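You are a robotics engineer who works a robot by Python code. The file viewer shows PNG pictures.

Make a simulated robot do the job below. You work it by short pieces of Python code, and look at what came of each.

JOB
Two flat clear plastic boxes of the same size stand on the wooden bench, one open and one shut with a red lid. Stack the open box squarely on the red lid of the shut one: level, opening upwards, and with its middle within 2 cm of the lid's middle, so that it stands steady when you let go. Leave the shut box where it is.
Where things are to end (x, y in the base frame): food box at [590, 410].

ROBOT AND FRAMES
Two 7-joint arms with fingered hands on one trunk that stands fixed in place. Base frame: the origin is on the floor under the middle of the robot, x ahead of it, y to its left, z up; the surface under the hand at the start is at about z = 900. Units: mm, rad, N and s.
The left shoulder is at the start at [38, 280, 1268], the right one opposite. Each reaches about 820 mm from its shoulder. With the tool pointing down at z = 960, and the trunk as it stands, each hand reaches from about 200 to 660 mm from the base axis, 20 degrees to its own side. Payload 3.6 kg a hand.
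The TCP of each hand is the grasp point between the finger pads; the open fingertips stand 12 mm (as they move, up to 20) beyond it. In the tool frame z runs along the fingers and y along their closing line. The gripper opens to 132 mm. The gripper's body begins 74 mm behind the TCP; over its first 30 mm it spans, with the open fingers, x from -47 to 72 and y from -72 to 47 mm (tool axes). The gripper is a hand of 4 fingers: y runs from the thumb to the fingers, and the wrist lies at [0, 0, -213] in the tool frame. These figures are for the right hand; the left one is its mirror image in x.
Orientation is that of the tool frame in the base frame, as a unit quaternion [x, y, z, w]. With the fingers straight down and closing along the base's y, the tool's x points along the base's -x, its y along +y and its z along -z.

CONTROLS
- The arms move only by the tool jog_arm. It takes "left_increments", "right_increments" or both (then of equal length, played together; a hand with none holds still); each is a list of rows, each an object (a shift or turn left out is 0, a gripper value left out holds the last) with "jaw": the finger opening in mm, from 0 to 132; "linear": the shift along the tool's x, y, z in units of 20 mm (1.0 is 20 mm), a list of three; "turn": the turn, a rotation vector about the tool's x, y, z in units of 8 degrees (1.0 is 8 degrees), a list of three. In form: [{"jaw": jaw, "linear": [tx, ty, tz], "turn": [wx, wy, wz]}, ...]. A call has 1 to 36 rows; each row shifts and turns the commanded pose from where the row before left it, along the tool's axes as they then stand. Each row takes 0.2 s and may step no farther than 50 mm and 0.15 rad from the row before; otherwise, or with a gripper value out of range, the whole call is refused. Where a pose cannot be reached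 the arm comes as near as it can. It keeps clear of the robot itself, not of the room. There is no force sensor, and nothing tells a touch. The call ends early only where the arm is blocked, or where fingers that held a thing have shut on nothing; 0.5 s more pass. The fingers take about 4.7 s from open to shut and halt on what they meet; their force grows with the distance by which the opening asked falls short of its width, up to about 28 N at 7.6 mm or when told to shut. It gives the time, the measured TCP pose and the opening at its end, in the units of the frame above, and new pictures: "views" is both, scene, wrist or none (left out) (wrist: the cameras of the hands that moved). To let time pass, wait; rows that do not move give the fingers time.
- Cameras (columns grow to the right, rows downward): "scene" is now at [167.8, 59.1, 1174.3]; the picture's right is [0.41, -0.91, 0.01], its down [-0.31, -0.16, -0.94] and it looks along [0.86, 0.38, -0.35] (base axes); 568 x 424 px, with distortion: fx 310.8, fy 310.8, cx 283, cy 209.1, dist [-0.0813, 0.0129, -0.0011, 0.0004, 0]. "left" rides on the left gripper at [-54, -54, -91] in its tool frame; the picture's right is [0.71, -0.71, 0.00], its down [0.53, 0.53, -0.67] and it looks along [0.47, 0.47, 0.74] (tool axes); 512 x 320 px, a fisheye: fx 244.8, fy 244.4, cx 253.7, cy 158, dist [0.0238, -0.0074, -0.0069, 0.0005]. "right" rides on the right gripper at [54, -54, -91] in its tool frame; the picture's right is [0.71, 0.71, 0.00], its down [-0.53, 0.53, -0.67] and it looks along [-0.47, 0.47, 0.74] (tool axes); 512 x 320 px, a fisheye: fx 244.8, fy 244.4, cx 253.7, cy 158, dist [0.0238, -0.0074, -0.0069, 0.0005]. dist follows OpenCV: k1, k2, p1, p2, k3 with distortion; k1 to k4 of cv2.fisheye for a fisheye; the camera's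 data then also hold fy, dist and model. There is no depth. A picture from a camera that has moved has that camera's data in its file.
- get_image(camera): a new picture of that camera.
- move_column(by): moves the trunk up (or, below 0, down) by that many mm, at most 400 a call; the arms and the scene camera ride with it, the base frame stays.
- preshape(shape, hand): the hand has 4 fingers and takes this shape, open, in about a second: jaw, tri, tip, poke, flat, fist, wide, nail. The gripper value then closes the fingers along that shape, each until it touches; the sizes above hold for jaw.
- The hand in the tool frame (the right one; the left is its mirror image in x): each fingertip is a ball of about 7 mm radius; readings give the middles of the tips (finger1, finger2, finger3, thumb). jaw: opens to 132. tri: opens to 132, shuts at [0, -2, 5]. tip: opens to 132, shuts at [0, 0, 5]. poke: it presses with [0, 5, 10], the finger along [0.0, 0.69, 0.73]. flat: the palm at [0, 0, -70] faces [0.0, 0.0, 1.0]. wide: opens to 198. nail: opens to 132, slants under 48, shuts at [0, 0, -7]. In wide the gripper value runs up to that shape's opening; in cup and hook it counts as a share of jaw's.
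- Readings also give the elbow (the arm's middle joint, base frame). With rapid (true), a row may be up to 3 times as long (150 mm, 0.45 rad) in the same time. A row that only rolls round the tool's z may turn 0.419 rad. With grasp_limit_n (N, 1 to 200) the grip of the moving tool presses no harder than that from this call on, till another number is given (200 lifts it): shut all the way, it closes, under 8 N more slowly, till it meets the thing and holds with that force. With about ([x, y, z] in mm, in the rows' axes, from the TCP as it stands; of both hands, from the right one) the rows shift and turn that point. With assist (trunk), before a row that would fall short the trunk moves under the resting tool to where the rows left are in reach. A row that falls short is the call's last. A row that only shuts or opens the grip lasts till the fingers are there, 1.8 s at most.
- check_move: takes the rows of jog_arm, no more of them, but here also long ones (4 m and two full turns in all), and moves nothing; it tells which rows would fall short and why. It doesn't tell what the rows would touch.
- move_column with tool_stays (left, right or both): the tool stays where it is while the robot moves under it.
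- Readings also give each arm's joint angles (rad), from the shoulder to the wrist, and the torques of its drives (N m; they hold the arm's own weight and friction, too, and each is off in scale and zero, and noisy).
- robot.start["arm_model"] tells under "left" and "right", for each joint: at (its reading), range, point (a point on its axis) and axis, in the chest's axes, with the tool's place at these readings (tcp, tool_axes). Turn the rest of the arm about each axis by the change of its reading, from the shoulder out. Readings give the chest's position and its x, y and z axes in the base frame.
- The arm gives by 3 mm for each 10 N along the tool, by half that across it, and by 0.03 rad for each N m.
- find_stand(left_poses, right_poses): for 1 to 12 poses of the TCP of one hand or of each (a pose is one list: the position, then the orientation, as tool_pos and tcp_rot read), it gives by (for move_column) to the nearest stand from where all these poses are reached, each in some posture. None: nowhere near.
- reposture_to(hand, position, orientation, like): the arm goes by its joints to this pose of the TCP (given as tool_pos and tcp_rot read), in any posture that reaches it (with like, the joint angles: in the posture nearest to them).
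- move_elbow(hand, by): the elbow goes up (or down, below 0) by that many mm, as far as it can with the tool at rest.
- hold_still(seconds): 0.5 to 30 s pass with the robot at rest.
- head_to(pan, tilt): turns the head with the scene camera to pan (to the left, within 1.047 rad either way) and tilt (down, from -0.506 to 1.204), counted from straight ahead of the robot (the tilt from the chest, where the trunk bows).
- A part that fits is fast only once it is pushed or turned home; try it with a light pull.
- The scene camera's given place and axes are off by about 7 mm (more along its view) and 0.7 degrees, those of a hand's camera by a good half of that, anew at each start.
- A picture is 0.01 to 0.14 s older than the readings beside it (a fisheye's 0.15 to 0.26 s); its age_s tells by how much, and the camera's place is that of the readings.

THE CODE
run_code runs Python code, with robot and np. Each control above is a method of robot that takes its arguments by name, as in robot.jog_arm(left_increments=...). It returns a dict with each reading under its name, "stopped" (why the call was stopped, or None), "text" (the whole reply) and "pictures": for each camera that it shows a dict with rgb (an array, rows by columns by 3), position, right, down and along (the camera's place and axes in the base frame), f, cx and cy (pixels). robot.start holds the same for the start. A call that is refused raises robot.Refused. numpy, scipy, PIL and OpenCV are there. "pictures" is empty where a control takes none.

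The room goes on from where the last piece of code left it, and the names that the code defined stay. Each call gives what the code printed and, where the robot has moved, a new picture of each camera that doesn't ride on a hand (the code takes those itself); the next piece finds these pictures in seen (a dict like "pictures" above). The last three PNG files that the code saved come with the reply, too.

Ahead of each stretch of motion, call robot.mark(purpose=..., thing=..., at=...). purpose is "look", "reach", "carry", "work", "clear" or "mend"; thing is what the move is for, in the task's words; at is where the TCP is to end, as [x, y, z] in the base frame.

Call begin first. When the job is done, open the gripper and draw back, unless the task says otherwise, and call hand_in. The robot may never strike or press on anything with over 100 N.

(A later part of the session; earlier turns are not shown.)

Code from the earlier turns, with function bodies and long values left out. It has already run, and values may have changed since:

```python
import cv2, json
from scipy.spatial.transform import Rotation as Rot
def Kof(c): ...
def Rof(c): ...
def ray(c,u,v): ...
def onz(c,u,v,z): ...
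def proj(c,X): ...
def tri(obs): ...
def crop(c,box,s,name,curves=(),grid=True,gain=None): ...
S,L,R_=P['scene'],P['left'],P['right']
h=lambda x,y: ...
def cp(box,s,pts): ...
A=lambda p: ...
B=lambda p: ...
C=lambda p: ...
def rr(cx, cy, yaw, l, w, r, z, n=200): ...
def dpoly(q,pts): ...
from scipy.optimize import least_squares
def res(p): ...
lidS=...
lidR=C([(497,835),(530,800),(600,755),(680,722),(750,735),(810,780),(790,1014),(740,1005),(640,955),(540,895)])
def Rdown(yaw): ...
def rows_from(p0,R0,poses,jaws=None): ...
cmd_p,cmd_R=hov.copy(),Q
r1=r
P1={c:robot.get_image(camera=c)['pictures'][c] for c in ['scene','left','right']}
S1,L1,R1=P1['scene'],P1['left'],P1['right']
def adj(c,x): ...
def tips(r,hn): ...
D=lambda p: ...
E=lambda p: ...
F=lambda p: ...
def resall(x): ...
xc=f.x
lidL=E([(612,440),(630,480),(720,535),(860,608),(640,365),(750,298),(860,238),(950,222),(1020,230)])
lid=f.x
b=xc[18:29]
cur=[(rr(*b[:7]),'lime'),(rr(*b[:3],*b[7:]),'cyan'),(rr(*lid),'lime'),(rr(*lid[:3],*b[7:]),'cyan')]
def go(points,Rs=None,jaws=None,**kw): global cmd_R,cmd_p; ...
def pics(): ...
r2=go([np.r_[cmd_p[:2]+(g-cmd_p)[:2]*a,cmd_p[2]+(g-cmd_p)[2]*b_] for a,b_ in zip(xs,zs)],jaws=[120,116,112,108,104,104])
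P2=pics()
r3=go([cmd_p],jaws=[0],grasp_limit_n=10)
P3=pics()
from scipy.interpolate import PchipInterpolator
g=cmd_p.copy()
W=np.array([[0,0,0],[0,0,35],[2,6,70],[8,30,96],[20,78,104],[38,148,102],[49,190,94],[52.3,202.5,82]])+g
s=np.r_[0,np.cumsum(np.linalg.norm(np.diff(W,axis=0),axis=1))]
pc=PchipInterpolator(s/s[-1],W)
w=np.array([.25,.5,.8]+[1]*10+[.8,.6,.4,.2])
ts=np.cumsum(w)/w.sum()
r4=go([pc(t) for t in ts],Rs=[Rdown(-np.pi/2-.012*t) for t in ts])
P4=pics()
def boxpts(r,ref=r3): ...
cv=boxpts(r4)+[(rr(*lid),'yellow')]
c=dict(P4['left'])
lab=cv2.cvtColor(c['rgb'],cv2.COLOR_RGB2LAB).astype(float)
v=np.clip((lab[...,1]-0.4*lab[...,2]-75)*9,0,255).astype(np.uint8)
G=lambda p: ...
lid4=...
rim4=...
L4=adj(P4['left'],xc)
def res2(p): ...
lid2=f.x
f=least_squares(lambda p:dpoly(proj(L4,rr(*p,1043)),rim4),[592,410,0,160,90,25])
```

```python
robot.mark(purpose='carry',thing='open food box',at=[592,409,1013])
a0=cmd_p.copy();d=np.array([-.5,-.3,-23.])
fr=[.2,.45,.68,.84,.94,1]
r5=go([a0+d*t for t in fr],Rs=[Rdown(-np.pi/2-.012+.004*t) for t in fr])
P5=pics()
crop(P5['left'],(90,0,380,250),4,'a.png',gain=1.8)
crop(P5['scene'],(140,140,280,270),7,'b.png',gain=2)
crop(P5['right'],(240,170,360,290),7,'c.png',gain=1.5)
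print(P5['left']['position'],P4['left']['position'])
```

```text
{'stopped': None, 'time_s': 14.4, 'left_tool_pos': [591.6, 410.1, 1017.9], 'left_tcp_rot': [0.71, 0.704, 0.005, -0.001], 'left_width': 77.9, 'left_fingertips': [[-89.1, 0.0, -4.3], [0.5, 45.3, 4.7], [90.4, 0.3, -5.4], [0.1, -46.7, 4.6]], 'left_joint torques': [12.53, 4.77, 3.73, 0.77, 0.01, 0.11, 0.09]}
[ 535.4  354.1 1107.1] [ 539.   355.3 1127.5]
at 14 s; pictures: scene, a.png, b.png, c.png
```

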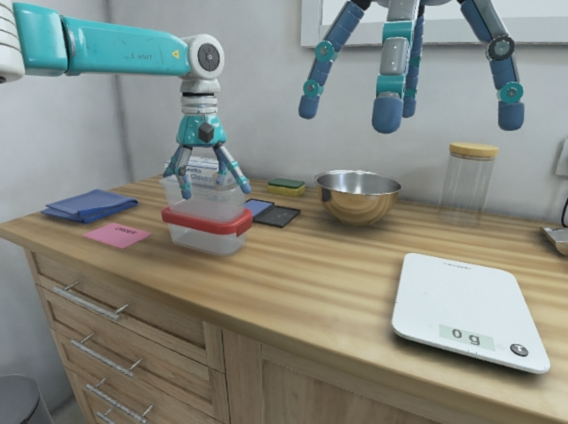

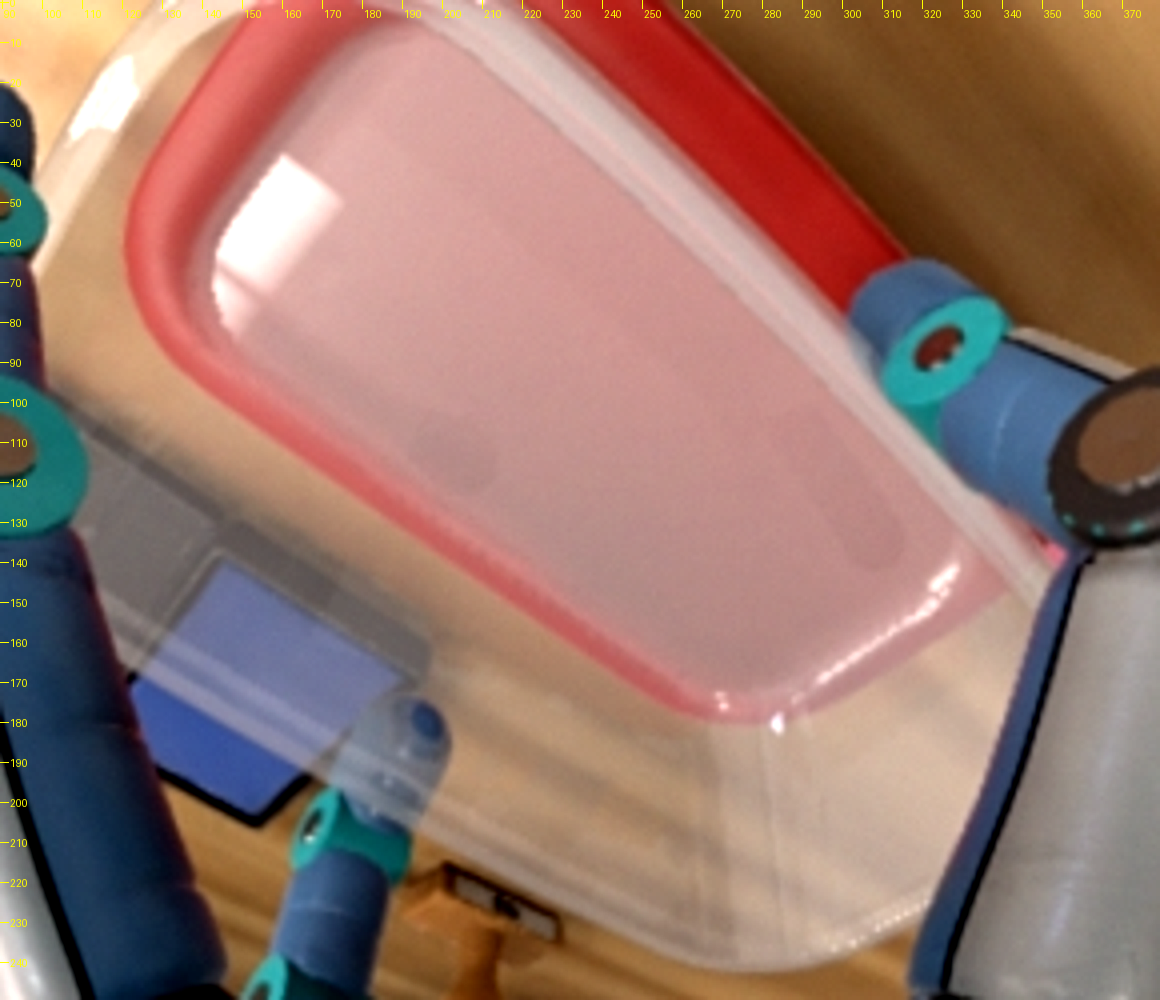

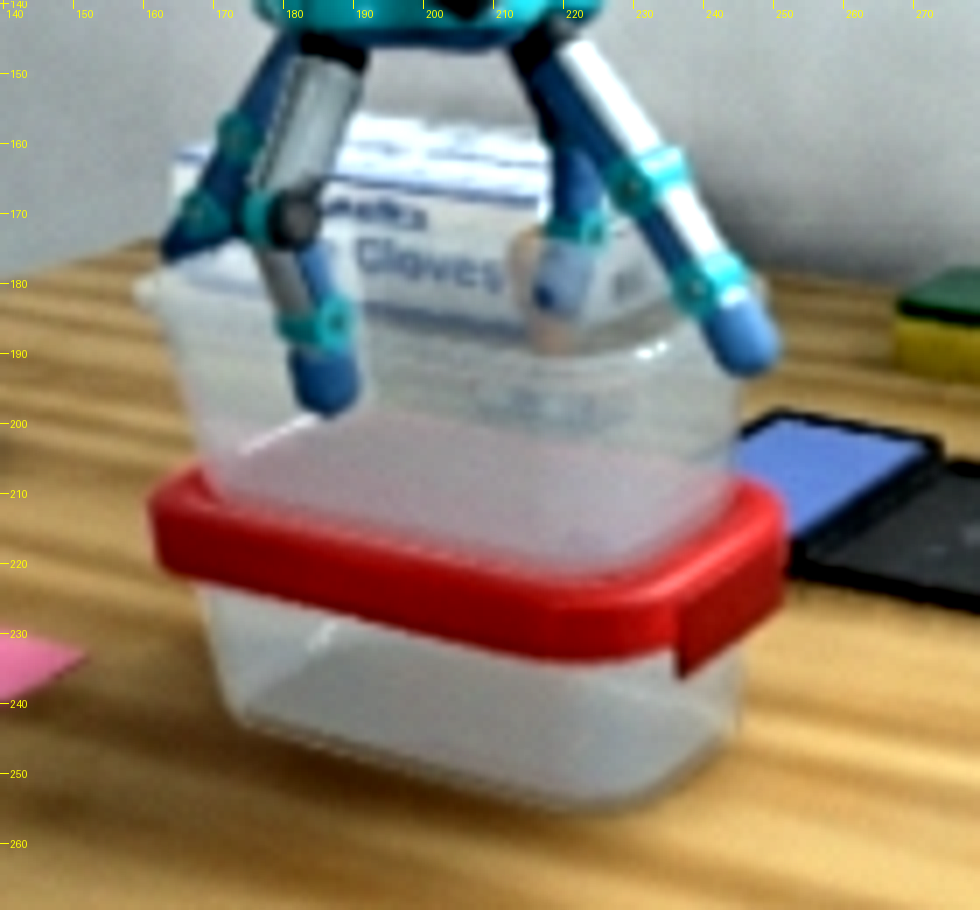

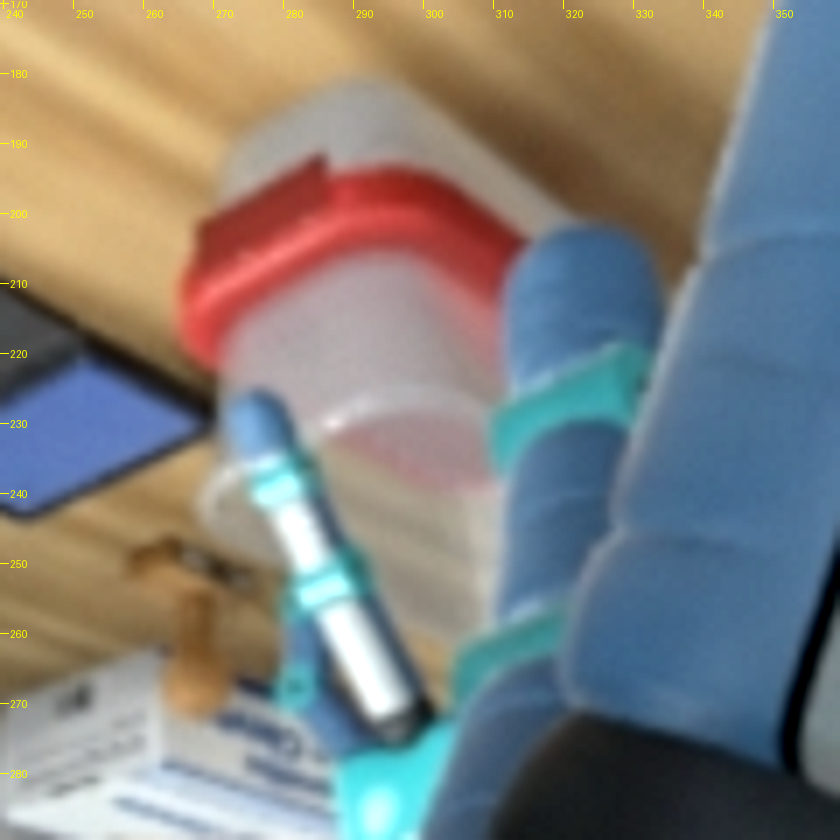

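```python
robot.mark(purpose='clear',thing='open food box',at=[510,395,1140])
a0=cmd_p+[0,0,4]
r6=go([a0,a0],jaws=[90,114])
if r6['left_width']>106 and not r6['stopped']:
    W=np.array([a0,a0+[0,0,25],a0+[-2,0,52],a0+[-25,-4,90],[510,395,1140]])
    s=np.r_[0,np.cumsum(np.linalg.norm(np.diff(W,axis=0),axis=1))];pc=PchipInterpolator(s/s[-1],W)
    w=np.array([.35,.7,1,1,1,1,.8,.4]);ts=np.cumsum(w)/w.sum();ts[-1]=1
    r7=go([pc(t) for t in ts],jaws=[120,126]+[132]*6)
P7=pics()
cv=[(rr(*lid2[:3],*b[3:6],1024.5),'lime'),(rr(*lid2),'yellow')]
crop(adj(P7['left'],xc),(60,0,380,260),4,'a.png',gain=1.5)
crop(adj(P7['scene'],xc),(140,140,280,270),7,'b.png',cv,gain=1.6)
crop(adj(P7['right'],xc),(240,170,360,290),7,'c.png',cv,gain=1.5)
```

```text
{'stopped': None, 'time_s': 16.5, 'left_tool_pos': [591.9, 407.6, 1018.1], 'left_tcp_rot': [0.711, 0.704, 0.002, -0.003], 'left_width': 111.8, 'left_fingertips': [[-96.8, -0.1, -10.4], [-0.3, 63.6, 4.5], [96.2, 0.2, -8.7], [0.2, -62.6, 4.9]], 'left_joint torques': [15.97, 5.8, 5.23, 1.04, 0.05, 0.1, 0.09]}
{'stopped': None, 'time_s': 19.3, 'left_tool_pos': [506.2, 393.5, 1140.8], 'left_tcp_rot': [0.71, 0.704, 0.002, -0.003], 'left_width': 131.7, 'left_fingertips': [[-96.8, -0.1, -10.4], [0.2, 73.5, 5.1], [96.2, 0.2, -8.7], [0.8, -73.5, 4.9]], 'left_joint torques': [14.28, 4.39, 6.23, -0.04, 0.03, 0.15, 0.06]}
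at 19 s; pictures: scene, a.png, b.png, c.png
```

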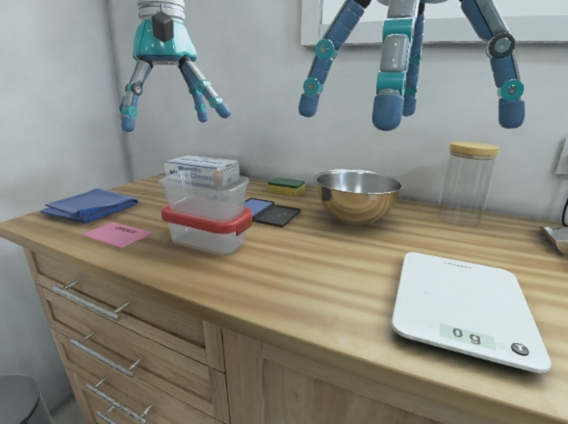

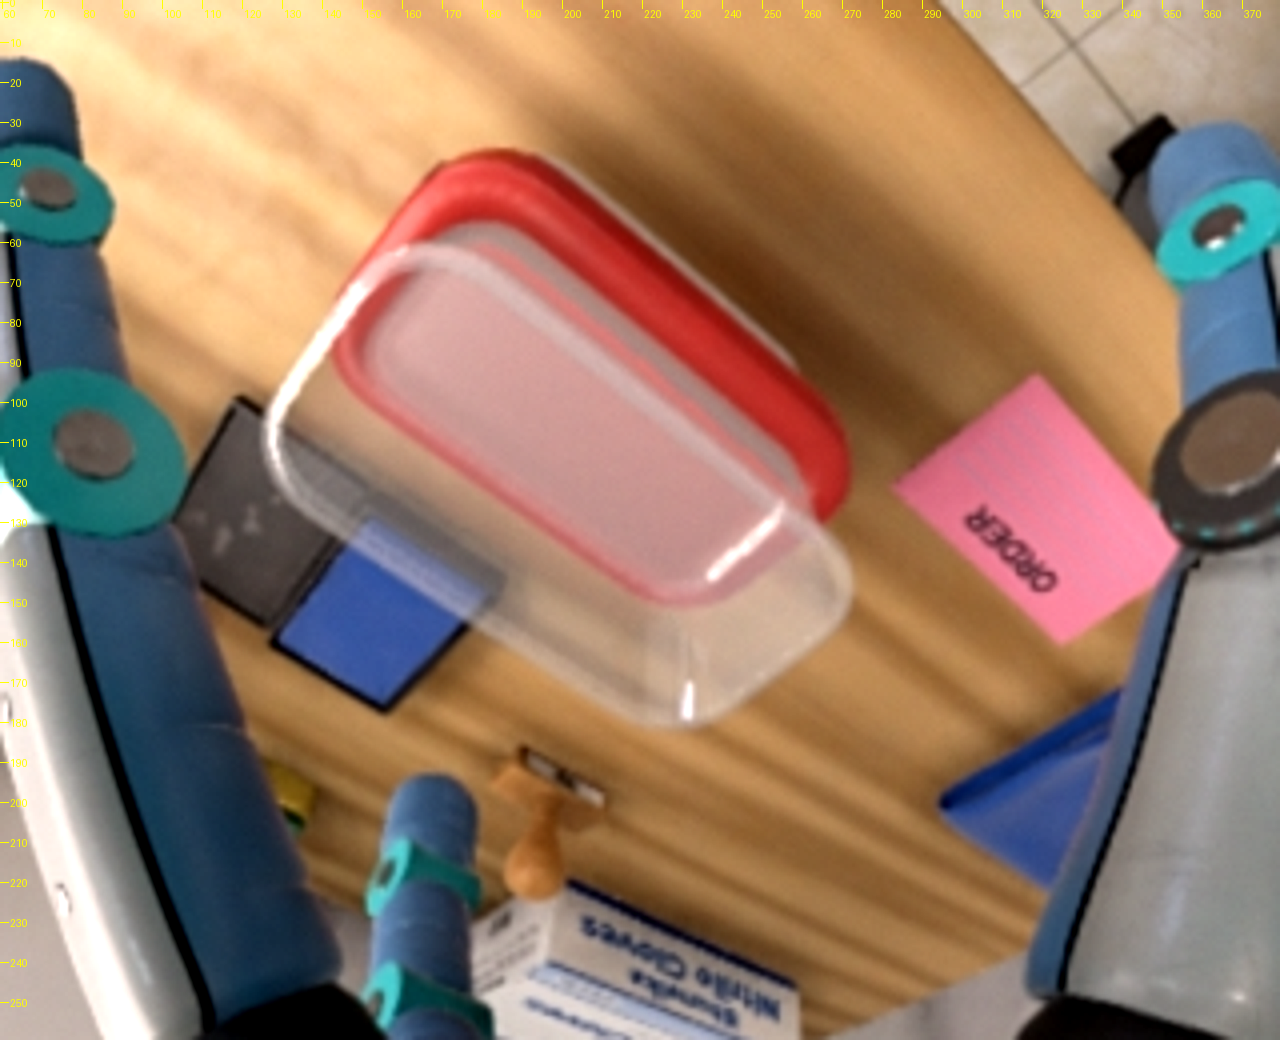

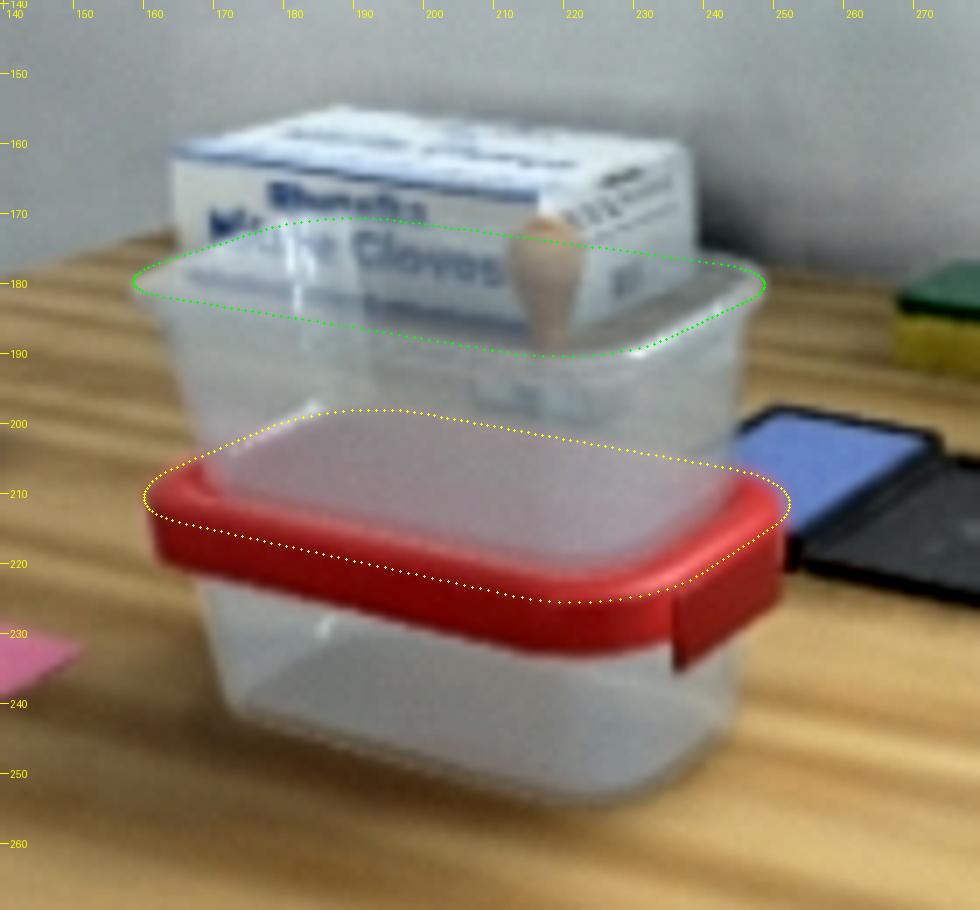

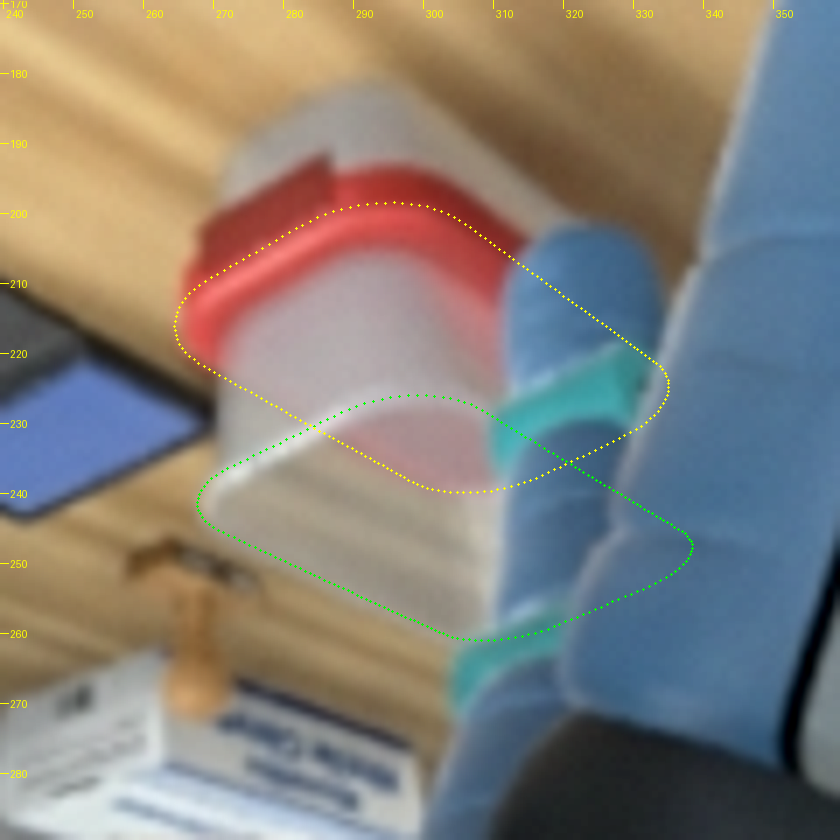

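Request:
hand_in()

```text
Handed in.
```

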